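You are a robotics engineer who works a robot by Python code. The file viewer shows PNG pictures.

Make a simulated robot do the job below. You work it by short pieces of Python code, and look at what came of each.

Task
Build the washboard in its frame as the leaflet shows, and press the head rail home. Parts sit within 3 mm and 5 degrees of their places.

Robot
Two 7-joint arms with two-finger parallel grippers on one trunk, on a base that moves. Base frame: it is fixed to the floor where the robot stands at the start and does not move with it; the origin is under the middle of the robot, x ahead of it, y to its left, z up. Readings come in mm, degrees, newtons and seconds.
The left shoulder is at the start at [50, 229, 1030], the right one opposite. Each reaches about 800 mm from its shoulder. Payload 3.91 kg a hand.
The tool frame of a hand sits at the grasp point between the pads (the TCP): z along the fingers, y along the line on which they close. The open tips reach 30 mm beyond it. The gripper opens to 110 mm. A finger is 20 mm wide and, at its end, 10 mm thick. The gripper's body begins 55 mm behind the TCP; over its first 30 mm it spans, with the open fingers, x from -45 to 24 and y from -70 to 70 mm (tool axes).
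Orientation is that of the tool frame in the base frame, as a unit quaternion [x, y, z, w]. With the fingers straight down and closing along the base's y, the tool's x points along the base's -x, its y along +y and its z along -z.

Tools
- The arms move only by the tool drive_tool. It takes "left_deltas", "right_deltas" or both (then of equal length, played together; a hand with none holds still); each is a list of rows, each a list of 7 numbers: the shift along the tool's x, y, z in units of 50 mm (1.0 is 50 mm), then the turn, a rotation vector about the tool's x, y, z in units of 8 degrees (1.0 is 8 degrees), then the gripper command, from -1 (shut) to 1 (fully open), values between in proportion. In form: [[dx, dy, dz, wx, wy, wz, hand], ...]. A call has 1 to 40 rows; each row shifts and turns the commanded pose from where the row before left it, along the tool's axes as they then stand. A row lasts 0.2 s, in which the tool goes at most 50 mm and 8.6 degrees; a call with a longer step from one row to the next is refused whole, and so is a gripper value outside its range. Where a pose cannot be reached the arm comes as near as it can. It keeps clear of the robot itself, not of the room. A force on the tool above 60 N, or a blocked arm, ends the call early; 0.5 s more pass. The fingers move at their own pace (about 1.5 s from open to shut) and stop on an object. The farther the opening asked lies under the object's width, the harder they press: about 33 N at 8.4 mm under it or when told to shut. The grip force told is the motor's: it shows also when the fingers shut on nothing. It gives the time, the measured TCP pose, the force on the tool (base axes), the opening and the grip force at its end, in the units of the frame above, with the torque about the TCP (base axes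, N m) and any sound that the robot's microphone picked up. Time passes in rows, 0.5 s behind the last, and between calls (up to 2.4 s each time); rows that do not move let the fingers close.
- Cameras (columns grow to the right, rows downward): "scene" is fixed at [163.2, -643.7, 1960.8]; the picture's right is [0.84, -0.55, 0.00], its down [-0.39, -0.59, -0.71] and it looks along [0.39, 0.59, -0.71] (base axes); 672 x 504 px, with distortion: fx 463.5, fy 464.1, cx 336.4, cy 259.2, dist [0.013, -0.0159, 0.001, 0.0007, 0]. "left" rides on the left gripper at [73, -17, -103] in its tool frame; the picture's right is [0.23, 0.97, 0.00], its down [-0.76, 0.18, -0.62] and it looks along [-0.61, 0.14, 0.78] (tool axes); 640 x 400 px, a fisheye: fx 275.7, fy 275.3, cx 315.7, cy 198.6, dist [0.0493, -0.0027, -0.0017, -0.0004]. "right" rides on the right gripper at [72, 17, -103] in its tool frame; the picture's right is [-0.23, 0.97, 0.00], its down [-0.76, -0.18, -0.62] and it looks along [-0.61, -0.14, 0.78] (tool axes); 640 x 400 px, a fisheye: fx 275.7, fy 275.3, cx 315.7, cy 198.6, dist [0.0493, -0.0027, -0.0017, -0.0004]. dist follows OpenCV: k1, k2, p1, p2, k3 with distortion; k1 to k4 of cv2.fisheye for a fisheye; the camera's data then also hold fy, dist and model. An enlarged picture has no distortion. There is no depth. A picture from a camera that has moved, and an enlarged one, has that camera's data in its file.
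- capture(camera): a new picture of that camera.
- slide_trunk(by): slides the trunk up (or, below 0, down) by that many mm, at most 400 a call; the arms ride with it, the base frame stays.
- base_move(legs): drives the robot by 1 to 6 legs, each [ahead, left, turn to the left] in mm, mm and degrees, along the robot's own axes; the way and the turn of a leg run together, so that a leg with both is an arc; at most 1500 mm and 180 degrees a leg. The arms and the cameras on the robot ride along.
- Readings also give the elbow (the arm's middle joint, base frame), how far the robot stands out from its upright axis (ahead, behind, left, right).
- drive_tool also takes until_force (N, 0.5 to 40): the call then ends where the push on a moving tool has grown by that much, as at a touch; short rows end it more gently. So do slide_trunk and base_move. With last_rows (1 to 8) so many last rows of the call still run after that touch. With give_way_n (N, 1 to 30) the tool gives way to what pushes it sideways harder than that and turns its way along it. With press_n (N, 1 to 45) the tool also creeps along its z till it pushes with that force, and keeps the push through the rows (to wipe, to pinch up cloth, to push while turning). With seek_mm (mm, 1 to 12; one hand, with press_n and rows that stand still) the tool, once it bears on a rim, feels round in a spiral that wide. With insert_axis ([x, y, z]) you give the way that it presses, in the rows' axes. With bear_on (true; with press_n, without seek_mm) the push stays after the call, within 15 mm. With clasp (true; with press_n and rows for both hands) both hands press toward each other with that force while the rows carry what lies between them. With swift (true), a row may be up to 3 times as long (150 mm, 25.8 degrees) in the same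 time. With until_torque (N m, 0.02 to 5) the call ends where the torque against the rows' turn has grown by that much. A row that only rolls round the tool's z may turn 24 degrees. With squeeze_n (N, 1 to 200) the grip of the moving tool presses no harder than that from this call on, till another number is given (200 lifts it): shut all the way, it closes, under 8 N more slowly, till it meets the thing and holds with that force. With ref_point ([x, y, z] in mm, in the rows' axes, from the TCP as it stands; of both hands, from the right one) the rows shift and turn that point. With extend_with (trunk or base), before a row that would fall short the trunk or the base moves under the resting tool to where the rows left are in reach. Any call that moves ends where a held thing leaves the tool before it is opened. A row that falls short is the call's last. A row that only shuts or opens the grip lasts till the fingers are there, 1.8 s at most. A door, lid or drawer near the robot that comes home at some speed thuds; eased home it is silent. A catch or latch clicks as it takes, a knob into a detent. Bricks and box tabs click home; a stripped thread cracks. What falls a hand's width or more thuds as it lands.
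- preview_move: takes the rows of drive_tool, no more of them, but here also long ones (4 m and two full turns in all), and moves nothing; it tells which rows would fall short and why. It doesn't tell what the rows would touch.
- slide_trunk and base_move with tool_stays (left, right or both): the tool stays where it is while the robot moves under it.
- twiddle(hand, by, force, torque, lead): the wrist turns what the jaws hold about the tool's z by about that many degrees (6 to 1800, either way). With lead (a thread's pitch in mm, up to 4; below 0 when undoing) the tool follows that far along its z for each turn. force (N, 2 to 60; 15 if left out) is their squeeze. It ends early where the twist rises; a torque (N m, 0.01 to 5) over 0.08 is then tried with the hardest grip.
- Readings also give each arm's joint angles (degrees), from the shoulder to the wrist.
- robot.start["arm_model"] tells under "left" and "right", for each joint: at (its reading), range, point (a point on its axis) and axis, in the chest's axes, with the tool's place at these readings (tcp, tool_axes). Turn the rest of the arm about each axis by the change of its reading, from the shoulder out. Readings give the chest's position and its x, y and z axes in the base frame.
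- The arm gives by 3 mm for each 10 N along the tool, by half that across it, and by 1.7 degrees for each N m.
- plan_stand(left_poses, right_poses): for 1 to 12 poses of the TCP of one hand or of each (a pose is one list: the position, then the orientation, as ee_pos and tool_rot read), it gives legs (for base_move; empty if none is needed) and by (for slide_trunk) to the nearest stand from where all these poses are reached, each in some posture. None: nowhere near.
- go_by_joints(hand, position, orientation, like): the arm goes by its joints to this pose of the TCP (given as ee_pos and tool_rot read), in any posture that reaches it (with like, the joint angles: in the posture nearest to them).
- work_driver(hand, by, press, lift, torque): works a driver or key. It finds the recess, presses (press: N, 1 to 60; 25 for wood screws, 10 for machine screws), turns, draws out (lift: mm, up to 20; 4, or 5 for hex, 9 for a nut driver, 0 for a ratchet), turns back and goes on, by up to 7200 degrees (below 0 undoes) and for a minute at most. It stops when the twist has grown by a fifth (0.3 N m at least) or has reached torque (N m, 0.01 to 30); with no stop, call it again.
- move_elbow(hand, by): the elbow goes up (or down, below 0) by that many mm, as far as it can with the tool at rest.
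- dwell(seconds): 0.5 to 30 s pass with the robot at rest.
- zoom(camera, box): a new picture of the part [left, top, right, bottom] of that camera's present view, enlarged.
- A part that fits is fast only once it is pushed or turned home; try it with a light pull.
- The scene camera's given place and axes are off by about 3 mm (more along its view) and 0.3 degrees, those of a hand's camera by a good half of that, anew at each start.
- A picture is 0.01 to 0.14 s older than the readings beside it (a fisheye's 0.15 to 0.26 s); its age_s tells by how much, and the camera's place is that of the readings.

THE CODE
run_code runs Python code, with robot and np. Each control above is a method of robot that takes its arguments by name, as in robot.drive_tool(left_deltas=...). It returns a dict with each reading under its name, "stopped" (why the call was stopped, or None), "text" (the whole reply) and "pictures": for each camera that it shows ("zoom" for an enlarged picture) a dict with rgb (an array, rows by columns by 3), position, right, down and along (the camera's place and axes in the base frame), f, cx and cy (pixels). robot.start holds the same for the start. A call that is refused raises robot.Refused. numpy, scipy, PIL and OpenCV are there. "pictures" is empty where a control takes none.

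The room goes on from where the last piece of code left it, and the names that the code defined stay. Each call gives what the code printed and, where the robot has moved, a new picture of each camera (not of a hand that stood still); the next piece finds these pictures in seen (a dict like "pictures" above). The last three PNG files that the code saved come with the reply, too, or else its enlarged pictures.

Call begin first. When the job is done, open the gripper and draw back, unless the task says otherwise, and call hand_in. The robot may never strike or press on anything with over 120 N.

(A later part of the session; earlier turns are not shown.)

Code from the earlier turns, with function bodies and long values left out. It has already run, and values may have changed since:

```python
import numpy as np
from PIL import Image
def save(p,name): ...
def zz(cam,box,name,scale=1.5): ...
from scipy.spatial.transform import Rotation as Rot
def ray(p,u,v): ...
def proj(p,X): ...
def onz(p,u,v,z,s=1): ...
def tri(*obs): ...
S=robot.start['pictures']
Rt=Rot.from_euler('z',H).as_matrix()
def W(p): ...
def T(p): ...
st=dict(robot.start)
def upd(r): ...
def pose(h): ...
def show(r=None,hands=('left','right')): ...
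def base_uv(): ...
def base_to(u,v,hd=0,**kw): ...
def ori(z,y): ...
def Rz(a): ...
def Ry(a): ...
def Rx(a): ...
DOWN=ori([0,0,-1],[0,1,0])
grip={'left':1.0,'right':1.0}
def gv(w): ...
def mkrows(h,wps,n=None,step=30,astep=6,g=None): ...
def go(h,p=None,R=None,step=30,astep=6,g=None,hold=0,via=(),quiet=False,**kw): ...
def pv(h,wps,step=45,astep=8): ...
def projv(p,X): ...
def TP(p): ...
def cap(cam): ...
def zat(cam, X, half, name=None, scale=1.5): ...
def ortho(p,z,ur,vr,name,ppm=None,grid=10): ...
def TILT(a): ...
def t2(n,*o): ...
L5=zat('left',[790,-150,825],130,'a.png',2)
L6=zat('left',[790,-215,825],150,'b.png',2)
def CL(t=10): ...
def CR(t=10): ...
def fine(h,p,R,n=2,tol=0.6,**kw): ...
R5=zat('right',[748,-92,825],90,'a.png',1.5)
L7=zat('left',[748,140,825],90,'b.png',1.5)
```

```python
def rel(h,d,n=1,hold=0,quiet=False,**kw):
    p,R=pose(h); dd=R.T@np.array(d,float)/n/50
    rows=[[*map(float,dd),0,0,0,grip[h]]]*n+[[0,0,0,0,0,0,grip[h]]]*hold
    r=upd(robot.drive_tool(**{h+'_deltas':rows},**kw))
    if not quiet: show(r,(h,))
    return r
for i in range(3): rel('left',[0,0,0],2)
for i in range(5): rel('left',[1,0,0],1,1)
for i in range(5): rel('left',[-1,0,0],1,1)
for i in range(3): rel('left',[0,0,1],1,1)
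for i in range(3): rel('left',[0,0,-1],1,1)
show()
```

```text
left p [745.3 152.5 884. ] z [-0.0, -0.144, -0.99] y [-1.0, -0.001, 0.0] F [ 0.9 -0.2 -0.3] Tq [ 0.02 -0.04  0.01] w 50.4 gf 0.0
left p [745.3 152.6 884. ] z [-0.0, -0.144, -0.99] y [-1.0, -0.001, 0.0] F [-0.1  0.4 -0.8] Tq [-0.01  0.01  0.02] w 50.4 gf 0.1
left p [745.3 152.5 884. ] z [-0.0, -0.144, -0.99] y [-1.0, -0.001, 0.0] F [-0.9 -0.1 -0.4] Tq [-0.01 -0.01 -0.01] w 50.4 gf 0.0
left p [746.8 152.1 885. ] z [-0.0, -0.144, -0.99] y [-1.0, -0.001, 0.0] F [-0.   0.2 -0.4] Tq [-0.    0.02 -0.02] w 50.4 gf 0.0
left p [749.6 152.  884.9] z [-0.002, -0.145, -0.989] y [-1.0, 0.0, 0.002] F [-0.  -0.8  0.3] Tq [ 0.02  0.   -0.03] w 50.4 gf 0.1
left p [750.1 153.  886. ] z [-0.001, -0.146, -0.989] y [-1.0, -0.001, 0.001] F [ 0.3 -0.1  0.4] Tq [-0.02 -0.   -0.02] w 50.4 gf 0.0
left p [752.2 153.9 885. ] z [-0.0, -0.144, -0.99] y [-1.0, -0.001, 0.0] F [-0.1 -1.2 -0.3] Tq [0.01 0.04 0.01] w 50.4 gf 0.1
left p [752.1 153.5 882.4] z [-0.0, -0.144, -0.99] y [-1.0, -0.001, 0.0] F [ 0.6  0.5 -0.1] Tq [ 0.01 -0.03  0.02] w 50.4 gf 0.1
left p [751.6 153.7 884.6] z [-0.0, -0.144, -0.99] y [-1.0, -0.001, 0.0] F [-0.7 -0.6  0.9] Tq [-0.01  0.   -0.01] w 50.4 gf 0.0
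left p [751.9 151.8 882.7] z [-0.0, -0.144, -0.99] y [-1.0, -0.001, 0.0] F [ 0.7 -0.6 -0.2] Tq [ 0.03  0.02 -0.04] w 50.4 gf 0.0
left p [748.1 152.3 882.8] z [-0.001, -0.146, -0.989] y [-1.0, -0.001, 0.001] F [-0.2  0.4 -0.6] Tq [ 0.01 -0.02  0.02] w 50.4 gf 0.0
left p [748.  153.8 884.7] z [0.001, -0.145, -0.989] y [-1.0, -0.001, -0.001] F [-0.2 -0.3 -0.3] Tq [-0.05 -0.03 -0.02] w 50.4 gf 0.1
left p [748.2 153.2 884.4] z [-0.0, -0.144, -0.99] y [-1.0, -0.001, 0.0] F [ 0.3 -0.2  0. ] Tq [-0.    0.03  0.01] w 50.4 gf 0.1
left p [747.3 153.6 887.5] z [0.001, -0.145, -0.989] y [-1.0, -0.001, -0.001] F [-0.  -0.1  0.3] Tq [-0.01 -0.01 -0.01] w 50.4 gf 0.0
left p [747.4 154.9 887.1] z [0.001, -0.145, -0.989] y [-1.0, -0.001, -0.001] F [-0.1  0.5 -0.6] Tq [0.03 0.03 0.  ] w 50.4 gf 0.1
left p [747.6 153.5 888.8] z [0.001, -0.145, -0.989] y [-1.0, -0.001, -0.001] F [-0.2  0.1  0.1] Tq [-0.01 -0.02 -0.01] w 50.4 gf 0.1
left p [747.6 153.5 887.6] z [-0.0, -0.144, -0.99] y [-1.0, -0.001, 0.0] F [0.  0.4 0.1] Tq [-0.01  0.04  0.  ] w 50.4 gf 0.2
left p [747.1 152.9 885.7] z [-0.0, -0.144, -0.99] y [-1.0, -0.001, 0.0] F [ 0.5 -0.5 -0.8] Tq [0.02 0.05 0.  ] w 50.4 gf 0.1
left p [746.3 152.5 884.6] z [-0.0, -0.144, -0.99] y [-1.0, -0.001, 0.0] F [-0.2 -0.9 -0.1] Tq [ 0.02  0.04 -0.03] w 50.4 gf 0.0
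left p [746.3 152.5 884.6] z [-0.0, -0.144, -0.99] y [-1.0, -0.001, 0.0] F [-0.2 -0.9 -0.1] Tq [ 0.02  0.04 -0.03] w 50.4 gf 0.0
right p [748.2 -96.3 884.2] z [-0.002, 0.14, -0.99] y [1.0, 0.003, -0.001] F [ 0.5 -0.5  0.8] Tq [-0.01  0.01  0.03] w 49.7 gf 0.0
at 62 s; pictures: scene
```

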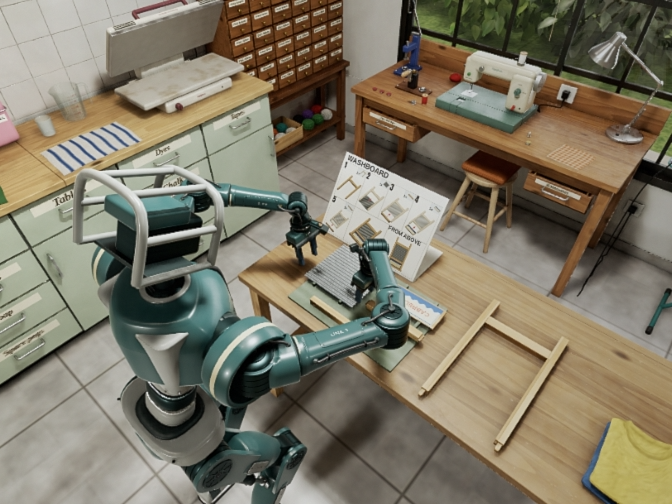

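```python
for i in range(6):
    r=rel('left',[(-1)**i,0,0],1,1,quiet=True)
    p,R=pose('left'); c=cap('left')
    print(p.round(1),c['position'].round(1),(R.T@(c['position']-p)).round(2),(R.T@c['along']).round(4).tolist(),st['left_joint angles'])
```

```text
[747.3 153.7 884.6] [763.8  95.9 996. ] [  73.54  -16.33 -101.75] [-0.6073, 0.141, 0.7818] [85.5, 27.0, -98.1, 73.9, -85.2, 73.1, -44.5]
[747.7 152.9 885.7] [764.3  94.8 996.7] [  73.72  -16.47 -101.32] [-0.6081, 0.1409, 0.7812] [85.5, 26.8, -98.1, 73.9, -85.2, 73.1, -44.3]
[749.2 152.9 884.8] [764.5  95.7 996.4] [  72.95  -15.16 -102.04] [-0.6083, 0.1403, 0.7812] [85.5, 26.7, -98.0, 73.5, -85.1, 73.2, -44.6]
[747.4 152.  885.3] [764.8  95.3 996.3] [  72.11  -17.29 -101.71] [-0.6059, 0.1398, 0.7832] [85.5, 26.9, -98.1, 74.1, -85.3, 73.1, -44.3]
[747.4 153.1 885.1] [764.5  96.6 996.9] [  72.09  -17.09 -102.41] [-0.6083, 0.1421, 0.7809] [85.5, 26.9, -98.0, 73.7, -85.2, 73.1, -44.6]
[747.9 151.7 884.9] [763.7  94.8 996.7] [  72.38  -15.59 -102.48] [-0.605, 0.1417, 0.7834] [85.5, 26.9, -98.0, 73.9, -85.2, 73.1, -44.4]
at 66 s; pictures: scene
```

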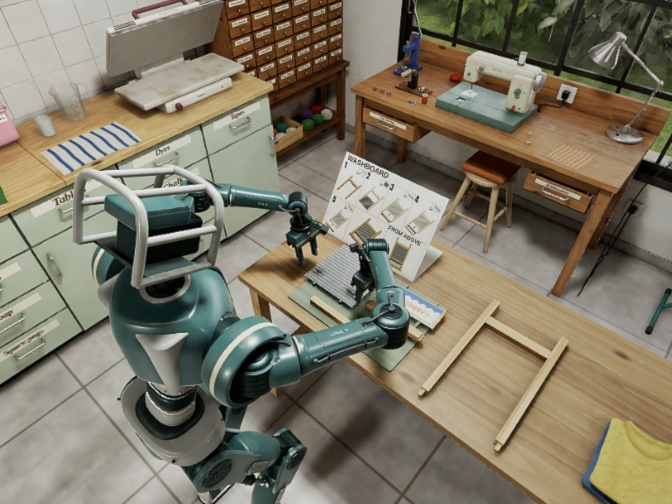

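```python
def meas(h):
    return T(st[h+'_ee_pos']), Rt.T@Rot.from_quat(st[h+'_tool_rot']).as_matrix()
est={}
def reset(h):
    p,R=meas(h); est[h]=[p,R,0.7]
reset('left');reset('right')
def pose(h): return est[h][0].copy(),est[h][1].copy()
def drive(L=None,Rr=None,**kw):
    a={}
    if L is not None: a['left_deltas']=L
    if Rr is not None: a['right_deltas']=Rr
    r=upd(robot.drive_tool(**a,**kw))
    special=any(k in kw for k in('press_n','give_way_n','clasp','ref_point','extend_with'))
    for h,rows in(('left',L),('right',Rr)):
        p,R,var=est[h]; p=p.copy()
        m,M=meas(h)
        if rows is None:
            if np.linalg.norm(m-p)>3.5: reset(h)
            continue
        for w in rows:
            p=p+R@np.array(w[:3])*50; R=R@Rot.from_rotvec(np.radians(np.array(w[3:6])*8)).as_matrix()
        e=Rot.from_matrix(R.T@M).as_rotvec()
        if r['stopped'] or special or np.linalg.norm(m-p)>4.5 or np.degrees(np.linalg.norm(e))>1.5:
            if not r['stopped'] and not special: print(h,'off by',(m-p).round(1),np.degrees(e).round(1))
            reset(h); continue
        moved=np.linalg.norm(p-est[h][0]); var+=0.03+min(moved/400,0.3); K=var/(var+0.7)
        est[h]=[p+K*(m-p),R@Rot.from_rotvec(e*K).as_matrix(),var*(1-K)]
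    return r
def show(r=None,hands=('left','right')):
    if r is not None and r.get('stopped'): print('STOPPED:',r['stopped'])
    for h in hands:
        p,R=pose(h); m,M=meas(h)
        F=st.get(h+'_mean force') if (r is not None and h+'_mean force' in r) else st[h+'_force']
        print(h,'est',p.round(1),'meas',m.round(1),'z',R[:,2].round(3).tolist(),'y',R[:,1].round(3).tolist(),'F',T(F).round(1),'Tq',T(st[h+'_wrist_torque']).round(2),'w',st[h+'_grip_width'],'gf',st[h+'_grip_force'])
    if r is not None:
        for l in r['text'].split('\n'):
            if 'sound' in l or 'hear' in l or 'short' in l: print('  >>',l)
def go(h,p=None,R=None,step=30,astep=6,g=None,hold=0,via=(),quiet=False,**kw):
    if g is not None: grip[h]=g
    rows=mkrows(h,list(via)+[(p,R)],step=step,astep=astep)+[[0,0,0,0,0,0,grip[h]]]*hold
    for i in range(0,len(rows),40):
        r=drive(rows[i:i+40] if h=='left' else None,rows[i:i+40] if h=='right' else None,**kw)
        if r['stopped']: break
    if not quiet or r['stopped']: show(r,(h,))
    return r
def rel(h,d,step=30,**kw):
    p,R=pose(h); return go(h,p+np.array(d,float),R,step=step,**kw)
def go2(pl,Rl,pr,Rr,n,hold=0,quiet=False,**kw):
    L=mkrows('left',[(pl,Rl)],n=[n])+[[0,0,0,0,0,0,grip['left']]]*hold
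    Q=mkrows('right',[(pr,Rr)],n=[n])+[[0,0,0,0,0,0,grip['right']]]*hold
    r=drive(L,Q,**kw)
    if not quiet or r['stopped']: show(r)
    return r
_base_to=base_to
def base_to(*a,**k):
    r=_base_to(*a,**k); reset('left'); reset('right'); return r
for u,v in[(265,534),(640,450),(950,385)]: print('R edge',onz(R5,u,v,827,1.5))
print('near edge',onz(R5,70,0,827,1.5))
for u,v in[(686,529),(330,441),(10,367)]: print('L edge',onz(L7,u,v,827,1.5))
print('near edge',onz(L7,886,0,827,1.5))
print('panel corner',onz(R5,678,571,830,1.5),'tongue',onz(R5,445,622,839,1.5),onz(R5,522,606,839,1.5))
```

```text
R edge [701.13 -78.82 827.  ]
R edge [788.31 -78.72 827.  ]
R edge [851.71 -79.53 827.  ]
near edge [701.17  16.18 827.  ]
L edge [700.82 129.78 827.  ]
L edge [784.42 128.62 827.  ]
L edge [850.05 128.7  827.  ]
near edge [700.31  36.22 827.  ]
panel corner [ 793.66 -106.88  830.  ] tongue [ 739.08 -104.37  839.  ] [ 757.09 -104.19  839.  ]
at 66 s; pictures: none, as the robot has not moved
```

```python
go2([747,147,865],CL(8),[747,-96.5,865],CR(8),4,hold=1,until_force=4)
go2([747,147,847],CL(8),[747,-96.5,847],CR(8),8,hold=1,until_force=4)
R6=zat('right',[748,-82,825],70,'a.png',1.5)
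L8=zat('left',[748,132,825],70,'b.png',1.5)
```

```text
left est [747.  147.3 865.1] meas [747.  147.6 865.1] z [-0.0, -0.141, -0.99] y [-1.0, -0.001, 0.0] F [-0.2  0.6  0.2] Tq [-0.01 -0.03  0.01] w 50.4 gf 0.1
right est [745.3 -97.  866.3] meas [743.8 -97.4 867.4] z [-0.001, 0.139, -0.99] y [1.0, 0.001, -0.001] F [-0.4  0.6 -0.4] Tq [-0.01 -0.01  0.01] w 49.7 gf 0.0
left est [747.1 147.4 847.2] meas [747.2 148.2 847.6] z [0.001, -0.137, -0.991] y [-1.0, -0.001, -0.001] F [-0.1 -0.2  0.7] Tq [-0.01  0.    0.  ] w 50.4 gf 0.1
right est [746.2 -96.3 847.5] meas [744.8 -95.9 848.4] z [-0.001, 0.139, -0.99] y [1.0, 0.001, -0.001] F [ 0.4 -0.7  0. ] Tq [ 0.01 -0.04  0.01] w 49.7 gf 0.1
at 69 s; pictures: scene, right, left, a.png, b.png
```

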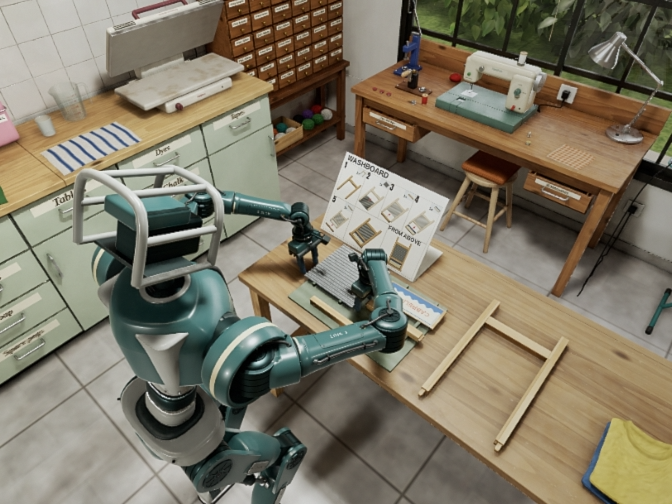

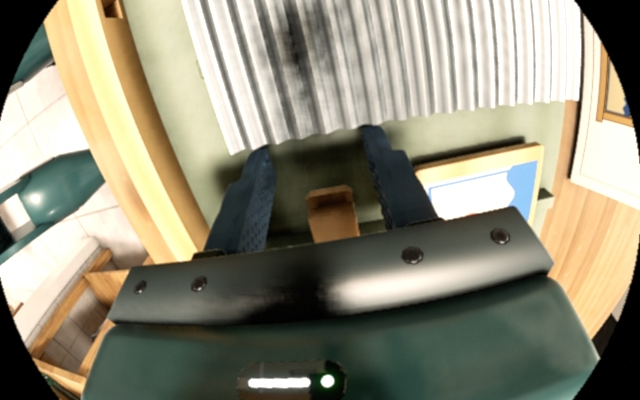

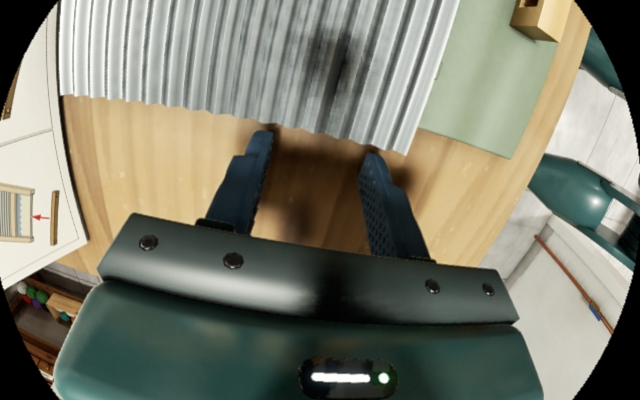

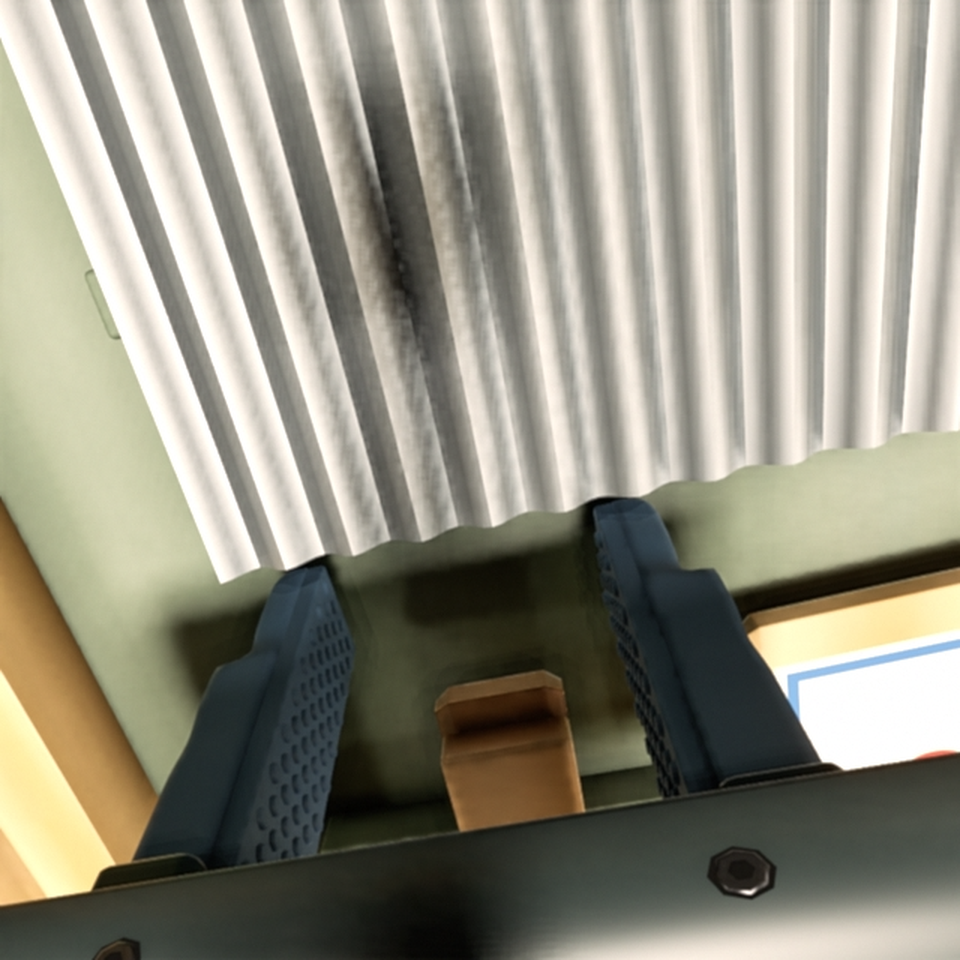

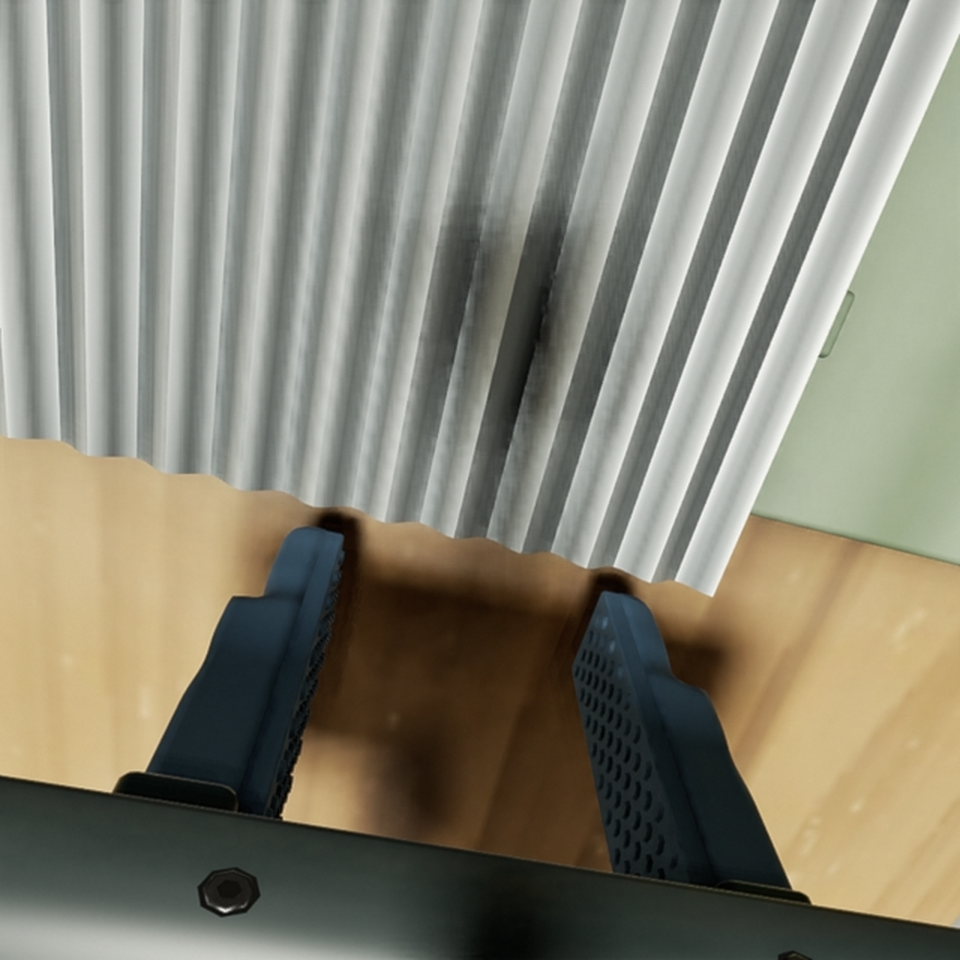

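```python
go2([747,142.5,847],CL(8),[747,-93,847],CR(8),4,hold=1,until_force=4)
def refpt(X):
    p,R=pose('right'); return [float(x) for x in R.T@(np.array(X,float)-p)]
def mid(): return (pose('left')[0]+pose('right')[0])/2
def carry(d,n,hold=0,f=18,rot=None,about=None,**kw):
    out=[]
    rv=np.zeros(3) if rot is None else np.radians(np.array(rot,float))
    X=mid() if about is None else about
    for h in('left','right'):
        p,R=pose(h); rows=[]
        for k in range(n):
            rows.append([*map(float,R.T@np.array(d,float)/n/50),*map(float,np.degrees(R.T@rv/n)/8),grip[h]]); R=Rot.from_rotvec(rv/n).as_matrix()@R
        out.append(rows+[[0,0,0,0,0,0,grip[h]]]*hold)
    r=drive(out[0],out[1],clasp=True,press_n=f,ref_point=refpt(X),**kw); show(r); return r
r=carry([0,0,0],8); print(r['text'])
```

```text
left est [746.8 143.1 847. ] meas [746.4 144.4 847. ] z [0.001, -0.138, -0.99] y [-1.0, -0.0, -0.001] F [-0.1  0.   0.9] Tq [-0.01 -0.05 -0.02] w 50.4 gf 0.1
right est [746.4 -93.4 847.2] meas [745.1 -94.2 847.6] z [0.0, 0.139, -0.99] y [1.0, -0.001, 0.0] F [0.6 0.5 0.1] Tq [-0.01 -0.01 -0.01] w 49.7 gf 0.0
left est [747. 142. 848.] meas [747. 142. 848.] z [-0.002, -0.115, -0.993] y [-1.0, 0.001, 0.002] F [-1.4 15.   2.5] Tq [ 0.39  0.1  -0.31] w 50.8 gf 0.6
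right est [746.5 -91.2 847.9] meas [746.5 -91.2 847.9] z [-0.002, 0.114, -0.993] y [1.0, -0.008, -0.002] F [ -0.2 -15.3   2.3] Tq [-0.4   0.04  0.25] w 50.2 gf 0.6
t: 72.3
left_ee_pos: [684.8, 330.5, 848.0]
left_tool_rot: [0.792, -0.608, 0.045, 0.036]
left_force: [-6.2, 17.3, 3.3]
left_mean force: [-5.24, 14.17, 2.53]
left_wrist_torque: [0.35, 0.2, -0.31]
left_grip_width: 50.8
left_grip_force: 0.6
left_joint angles: [82.1, 23.2, -99.5, 69.9, -87.7, 71.1, -44.3]
left_elbow: [422.6, 490.8, 1110.9]
right_ee_pos: [744.7, 105.1, 847.9]
right_tool_rot: [0.611, 0.79, 0.034, -0.046]
right_force: [3.3, -18.3, 2.6]
right_mean force: [3.71, -14.8, 2.29]
right_wrist_torque: [-0.4, -0.07, 0.25]
right_grip_width: 50.2
right_grip_force: 0.6
right_joint angles: [80.5, 25.7, -96.8, 72.0, -90.2, 72.3, -43.1]
right_elbow: [600.2, -165.5, 1107.9]
left joints allow a turn about the tool's z of: [120.0, -210.0]
right joints allow a turn about the tool's z of: [210.0, -120.0]
trunk travel left (down, up): [-375.0, 128.0]
robot x, y, heading: [184.9, 80.0, 15.3]
stands out: [605.0, 295.0, 401.0, 412.0]
chest position: [184.4, 78.1, 1155.0]
chest axes: [[0.9638, 0.2667, 0.0007], [-0.2667, 0.9638, 0.0], [-0.0006, -0.0002, 1.0]]
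at 72 s; pictures: scene, right, left
```

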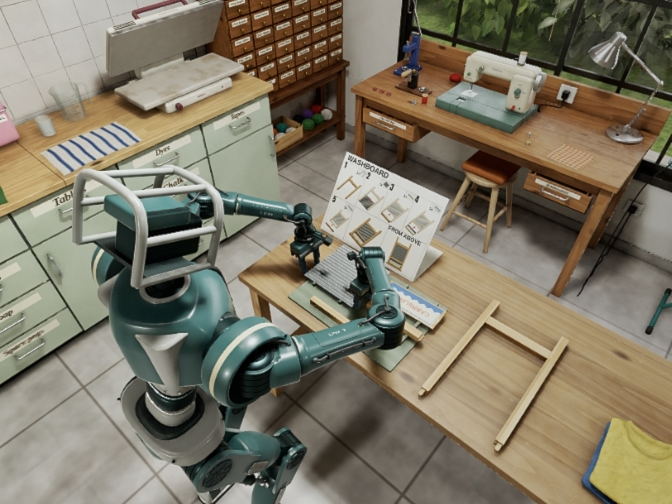

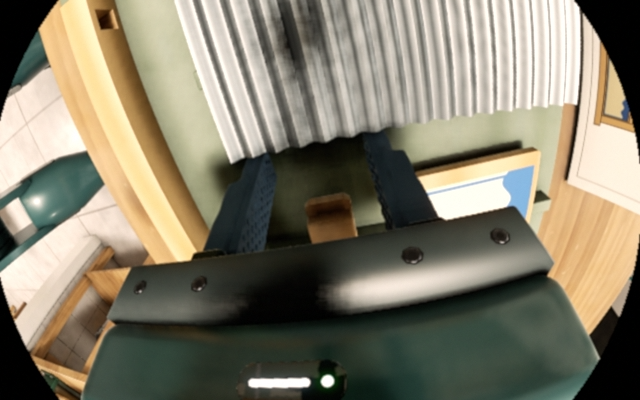

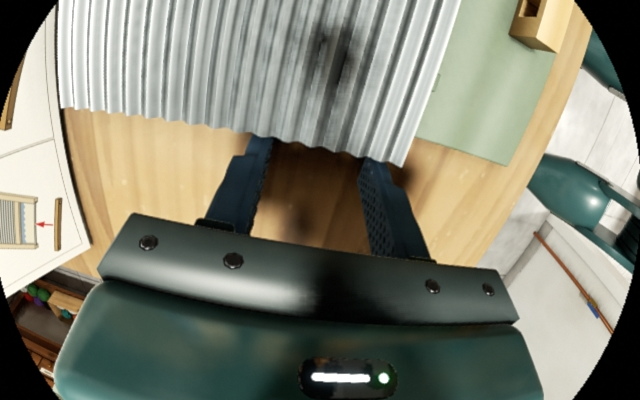

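```python
def rows_rel(h,d=(0,0,0),rot=(0,0,0),n=1,hold=0):
    p,R=pose(h); rv=np.radians(np.array(rot,float)); rows=[]
    for k in range(n):
        rows.append([*map(float,R.T@np.array(d,float)/n/50),*map(float,np.degrees(R.T@rv/n)/8),grip[h]]); R=Rot.from_rotvec(rv/n).as_matrix()@R
    return rows+[[0,0,0,0,0,0,grip[h]]]*hold
r=drive(rows_rel('left',rot=(0,0,-0.7),n=2,hold=4),rows_rel('right',rot=(0,0,0.7),n=2,hold=4)); show(r)
```

```text
left est [747.2 142.2 847.7] meas [747.4 142.4 847.5] z [-0.003, -0.114, -0.994] y [-1.0, 0.008, 0.002] F [-0.5 17.5  3. ] Tq [ 0.4   0.03 -0.04] w 50.3 gf 0.4
right est [746.8 -90.9 847.6] meas [747.  -90.6 847.3] z [0.0, 0.114, -0.994] y [1.0, 0.001, 0.0] F [ -0.7 -19.1   2.3] Tq [-0.43  0.08 -0.03] w 50.2 gf 0.2
at 74 s; pictures: scene
```

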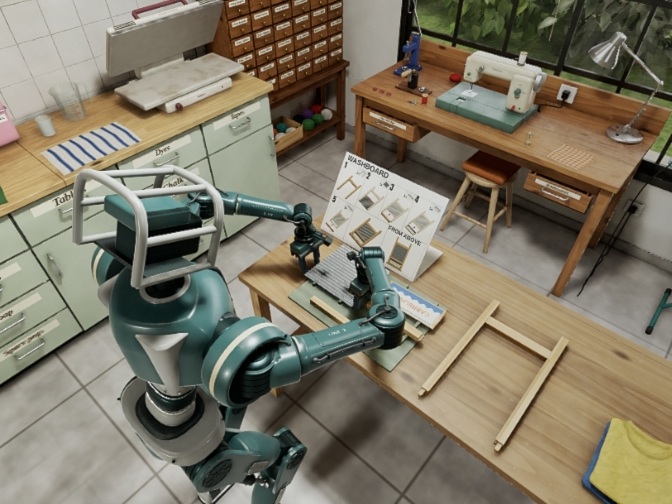

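```python
r=drive(rows_rel('left',rot=(0,0,-0.25),n=1,hold=2),rows_rel('right',rot=(0,0,0.25),n=1,hold=2)); show(r)
Ra=zat('right',[820,-78,827],100); La=zat('left',[820,129,827],100)
r=carry([0,0,12],6,hold=4,f=20)
Rb=zat('right',[820,-78,839],100); Lb=zat('left',[820,129,839],100)
Image.fromarray(np.vstack([np.hstack([Ra['rgb'],Rb['rgb']]),np.hstack([La['rgb'],Lb['rgb']])])).save('a.png')
```

```text
left est [747.3 142.3 847.7] meas [747.3 142.4 847.5] z [-0.003, -0.113, -0.994] y [-1.0, 0.009, 0.002] F [-0.3 17.3  2.3] Tq [ 0.39 -0.01 -0.02] w 50.3 gf 0.0
right est [746.8 -90.8 847.5] meas [747.  -90.6 847.3] z [0.001, 0.113, -0.994] y [1.0, 0.002, 0.001] F [  1.2 -17.7   0.3] Tq [-0.43  0.03 -0.17] w 50.2 gf 0.3
left est [747.8 141.5 857.7] meas [747.8 141.5 857.7] z [-0.006, -0.108, -0.994] y [-1.0, 0.001, 0.006] F [-0.5 20.4 -1.5] Tq [0.45 0.06 0.02] w 50.3 gf 0.5
right est [747.2 -91.2 858.9] meas [747.2 -91.2 858.9] z [0.0, 0.108, -0.994] y [1.0, -0.0, -0.0] F [  0.6 -19.9  -1.2] Tq [-0.48  0.08 -0.15] w 50.2 gf 0.5
at 77 s; pictures: scene, right, left, a.png
```

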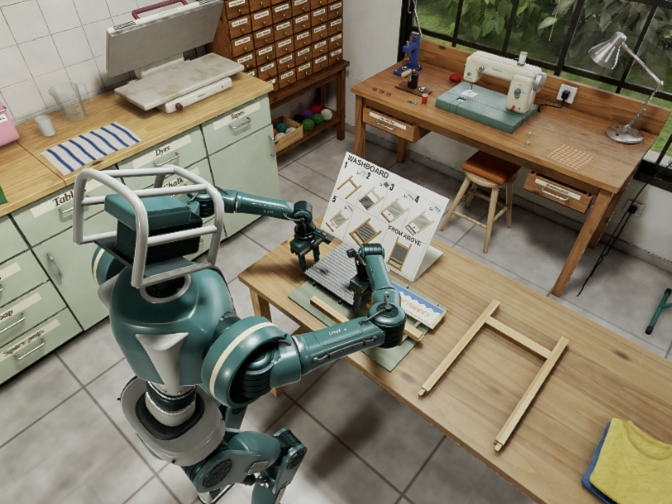

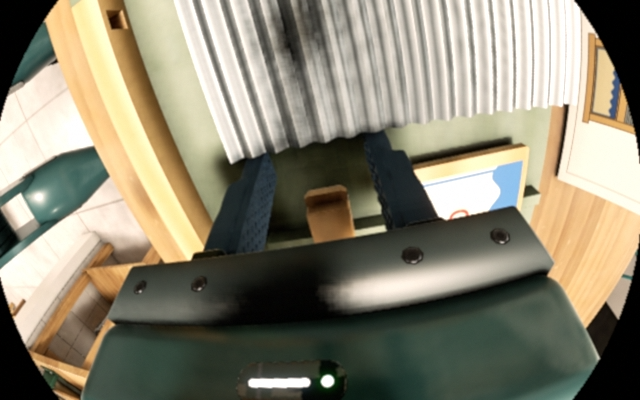

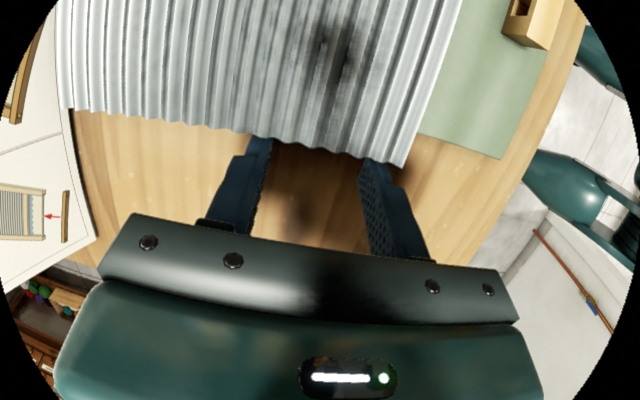

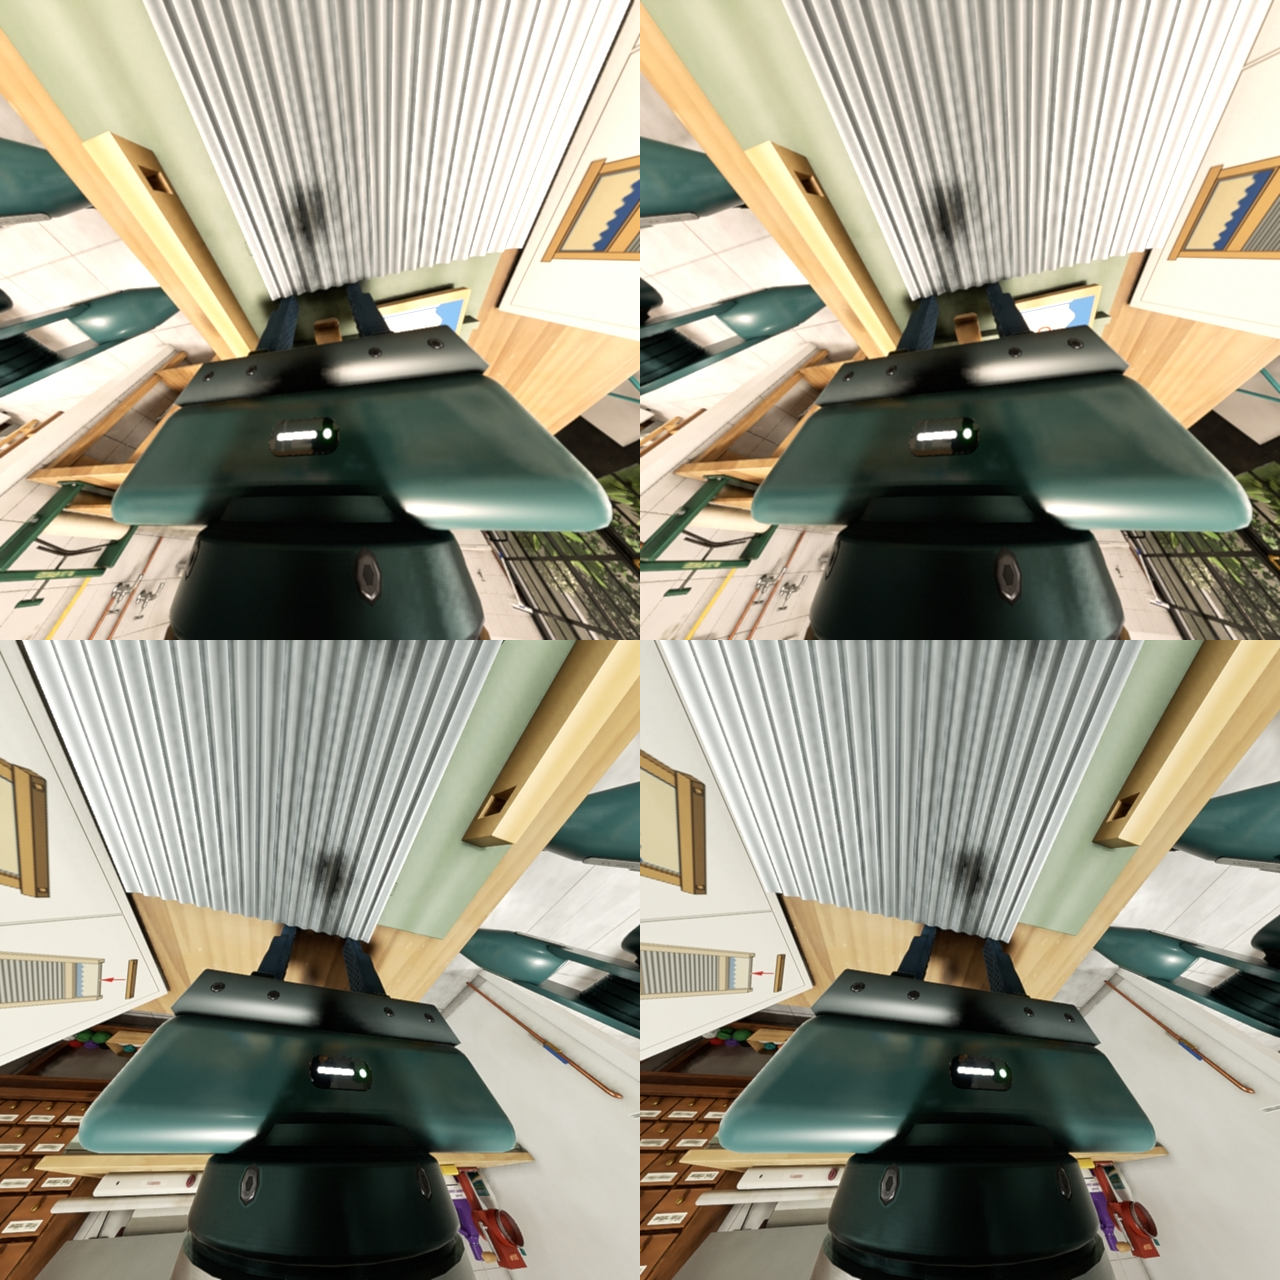

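```python
def zb(cam,box): return TP(robot.zoom(camera=cam,box=box)['pictures']['zoom'])
def mont(ps,name,cols=2,scale=1):
    ims=[p['rgb'] if isinstance(p,dict) else np.array(p) for p in ps]
    h=max(i.shape[0] for i in ims); w=max(i.shape[1] for i in ims)
    rows=int(np.ceil(len(ims)/cols)); M=np.zeros((rows*h,cols*w,3),np.uint8)
    for k,i in enumerate(ims): M[k//cols*h:k//cols*h+i.shape[0],k%cols*w:k%cols*w+i.shape[1]]=i
    im=Image.fromarray(M)
    if scale!=1: im=im.resize((int(im.width*scale),int(im.height*scale)),Image.LANCZOS)
    im.save(name)
BR=[535,72,600,137]; BL=[42,76,107,141]
a=zb('right',BR); b=zb('left',BL)
r=upd(robot.dwell(seconds=6)); show(r)
c=zb('right',BR); d=zb('left',BL)
mont([a,b,c,d],'a.png')
```

```text
left est [747.8 141.5 857.7] meas [747.7 141.5 857.4] z [-0.006, -0.108, -0.994] y [-1.0, 0.001, 0.006] F [-0.3 19.  -1.5] Tq [0.5  0.05 0.03] w 50.3 gf 0.5
right est [747.2 -91.2 858.9] meas [747.2 -91.1 859. ] z [0.0, 0.108, -0.994] y [1.0, -0.0, -0.0] F [  0.4 -19.1  -1.1] Tq [-0.49  0.07 -0.11] w 50.2 gf 0.4
at 83 s; pictures: scene, a.png
```

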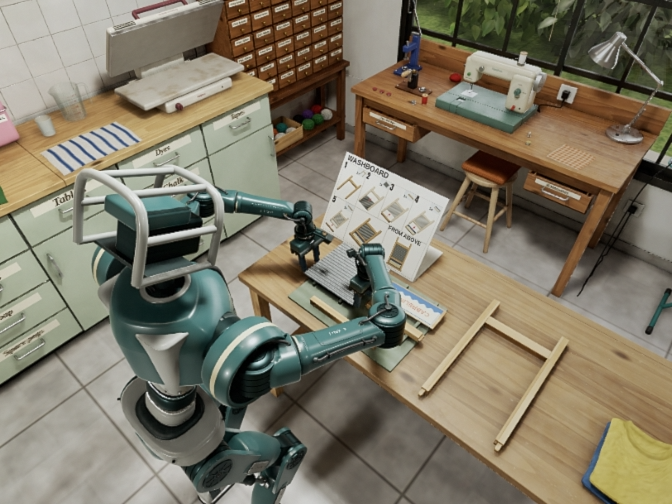

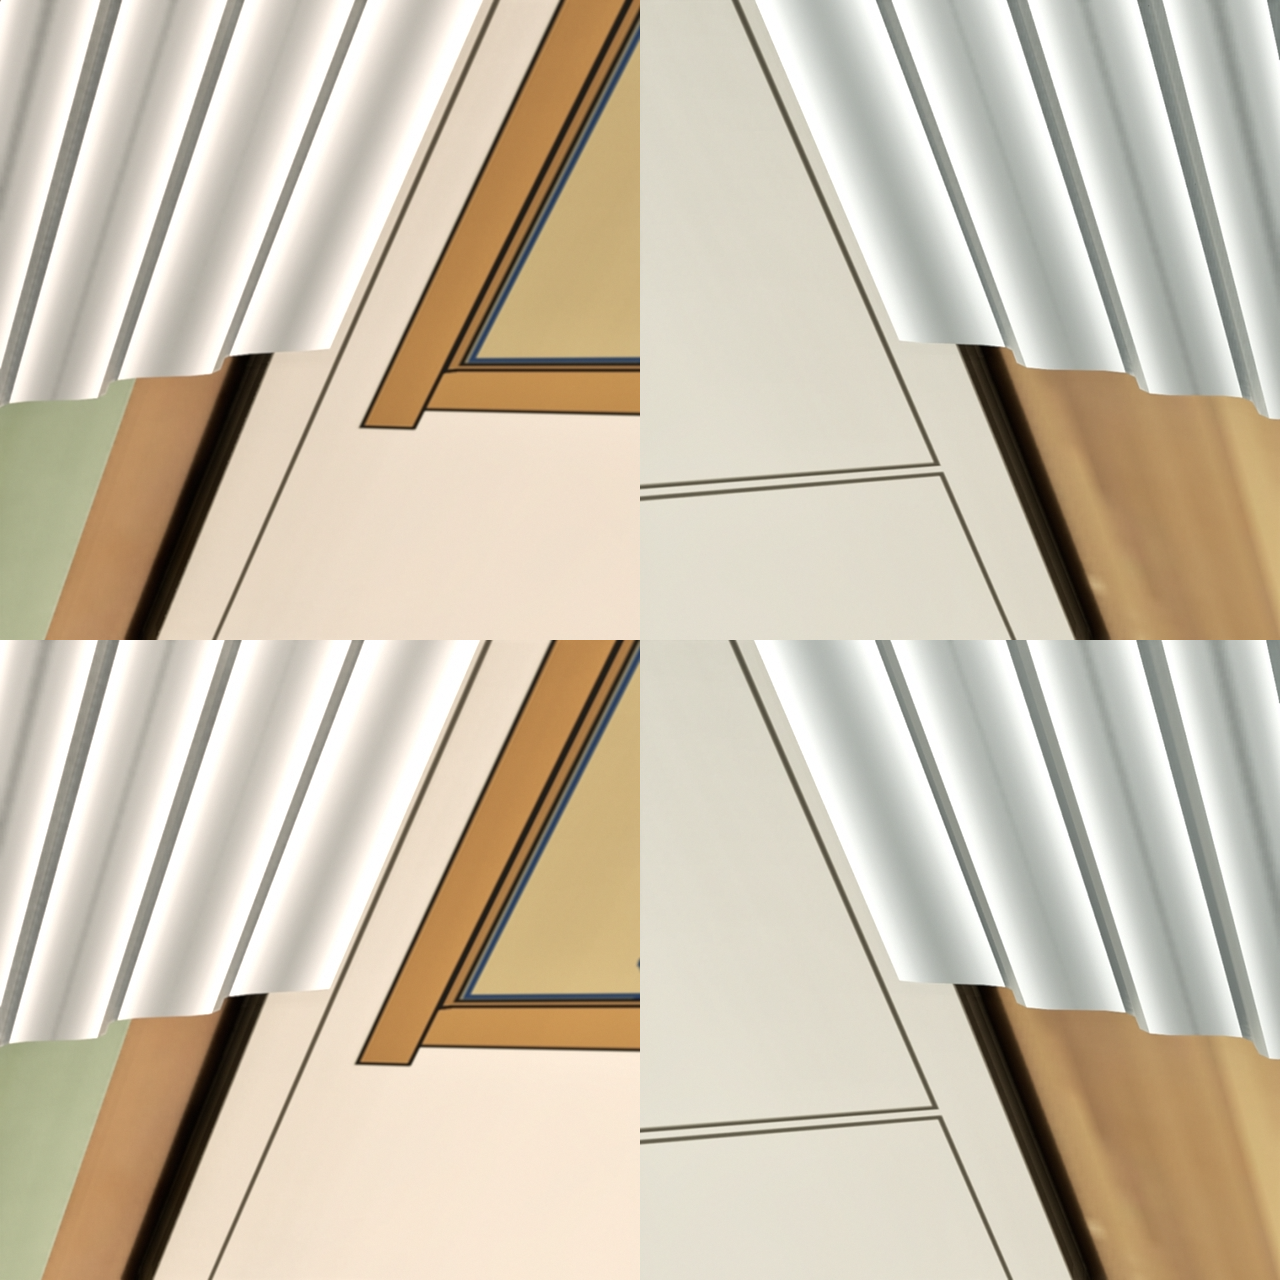

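```python
r=carry([0,0,38],6,f=20)
r=carry([-130,0,0],12,hold=2,f=20)
SR=TP(S['right'])
for u,v in[(112,62),(170,3),(40,160),(228,165),(458,55)]: print(onz(SR,u,v,0))
Image.fromarray(S['right']['rgb']).resize((1280,800)).save('a.png')
```

```text
left est [746.  141.7 894.9] meas [746.  141.7 894.9] z [-0.006, -0.108, -0.994] y [-1.0, 0.001, 0.006] F [-1.4 20.9 -1.7] Tq [0.5  0.05 0.02] w 50.3 gf 0.9
right est [746.5 -90.1 896.2] meas [746.5 -90.1 896.2] z [-0.0, 0.108, -0.994] y [1.0, 0.002, 0.0] F [  0.2 -20.2  -1. ] Tq [-0.5   0.05 -0.11] w 50.2 gf 0.7
left est [617.9 142.  893.8] meas [617.9 142.  893.8] z [-0.004, -0.106, -0.994] y [-1.0, 0.003, 0.004] F [-0.3 20.3 -1.5] Tq [0.49 0.1  0.12] w 50.3 gf 0.4
right est [616.4 -91.1 895.8] meas [616.4 -91.1 895.8] z [0.002, 0.109, -0.994] y [1.0, -0.001, 0.002] F [ -0.2 -20.1  -0.6] Tq [-0.52  0.09 -0.2 ] w 50.2 gf 0.1
[ -176.65 -1141.19     0.  ]
[-185.24 -713.99    0.  ]
[ -174.82 -2205.08     0.  ]
[ 617.65 -971.2     0.  ]
[611.06 280.28   0.  ]
at 87 s; pictures: scene, right, left, a.png
```

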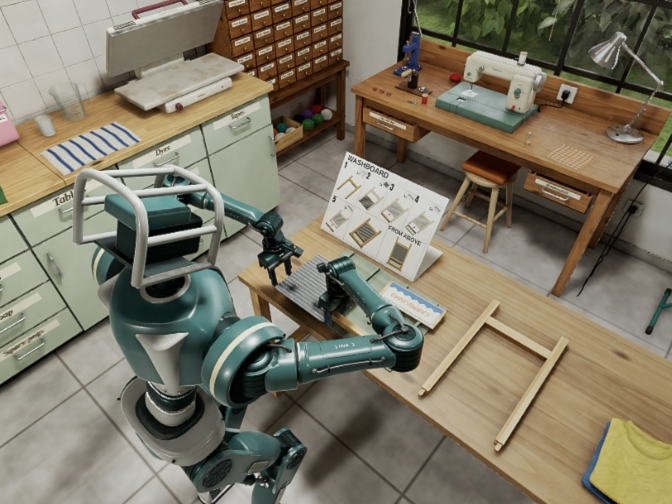

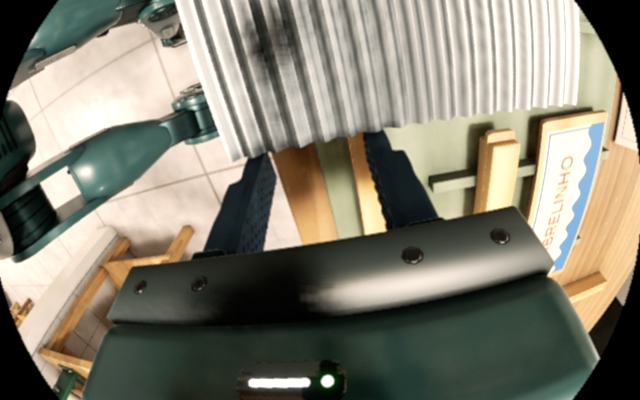

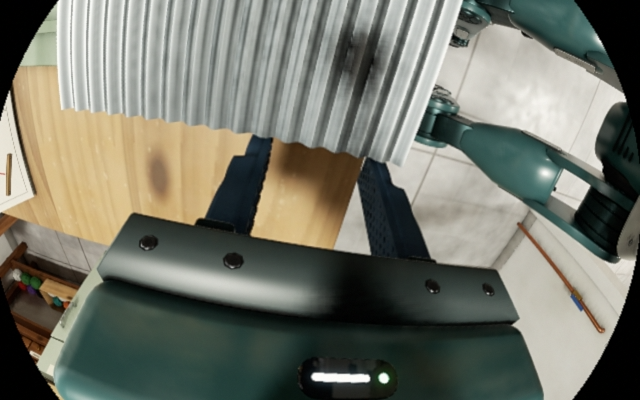

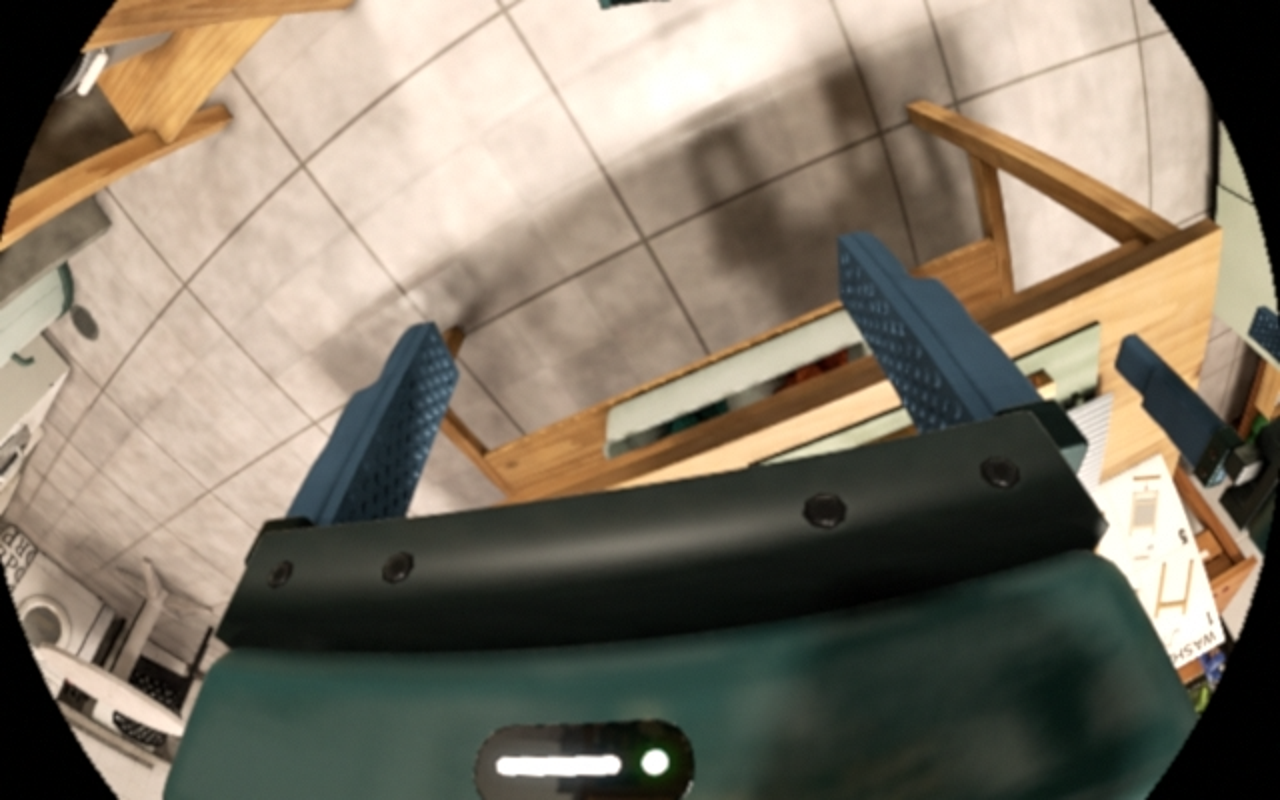

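```python
L=rows_rel('left',(-165,0,0),n=6)+rows_rel('left',(0,0,-62),n=3); Q=rows_rel('right',(-165,0,0),n=6)+rows_rel('right',(0,0,-62),n=3)
print(robot.preview_move(left_deltas=L,right_deltas=Q)['text'])
c=cap('right'); print(onz(c,190,228,0),onz(c,125,240,0), st['stands out'], st['right_elbow'])
p=zb('right',[0,0,220,200]); q=zb('right',[20,200,220,400]); mont([p,q],'a.png')
```

```text
every row is in reach
[-196.17 -683.54    0.  ] [-692.36 -690.31    0.  ] [476.0, 295.0, 467.0, 476.0] [585.7, -243.6, 1127.9]
at 87 s; pictures: scene, a.png
```

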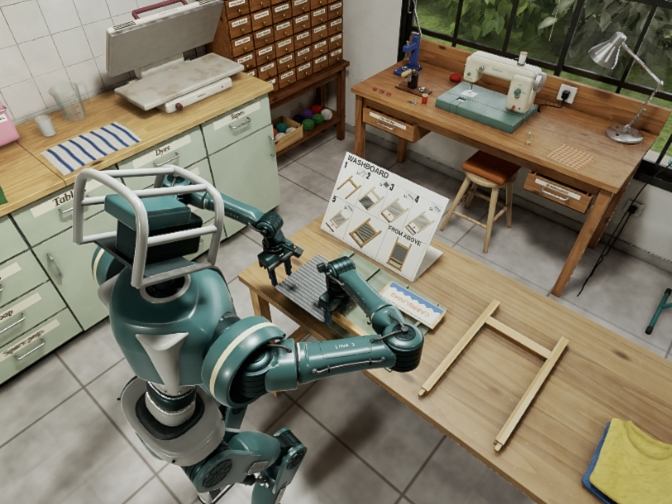

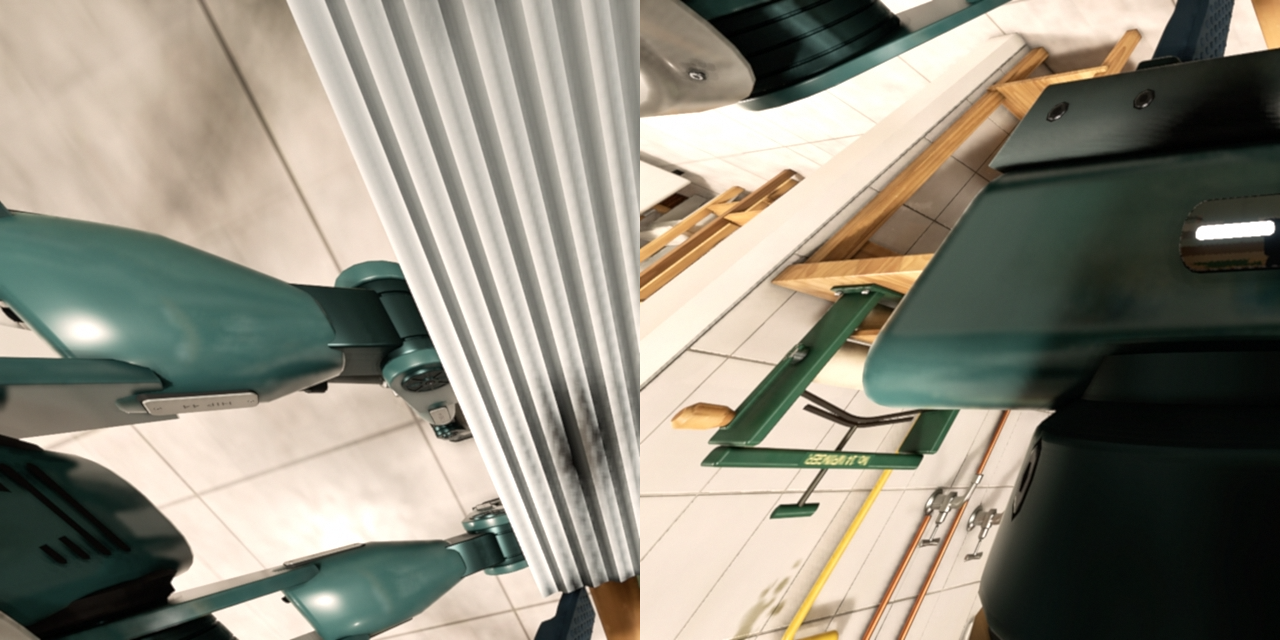

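```python
m=mid(); bu,bv,bh=base_uv()
r=base_to(bu-5,bv+(-517.7-m[1])); show(r); print(mid())
c=zb('right',BR); d=zb('left',BL); mont([c,d],'a.png')
```

```text
base [ 194.4 -520.8    0.1] None
left est [ 614.4 -406.2  892.2] meas [ 614.4 -406.2  892.2] z [-0.008, -0.109, -0.994] y [-1.0, 0.008, 0.007] F [ 0.7 19.  -2.1] Tq [0.51 0.09 0.16] w 50.3 gf 0.0
right est [ 612.1 -637.7  896.7] meas [ 612.1 -637.7  896.7] z [0.002, 0.109, -0.994] y [1.0, -0.003, 0.001] F [  0.1 -18.9  -1.2] Tq [-0.47  0.06 -0.21] w 50.2 gf 0.2
[ 613.27 -521.91  894.45]
at 104 s; pictures: scene, right, left, a.png
```

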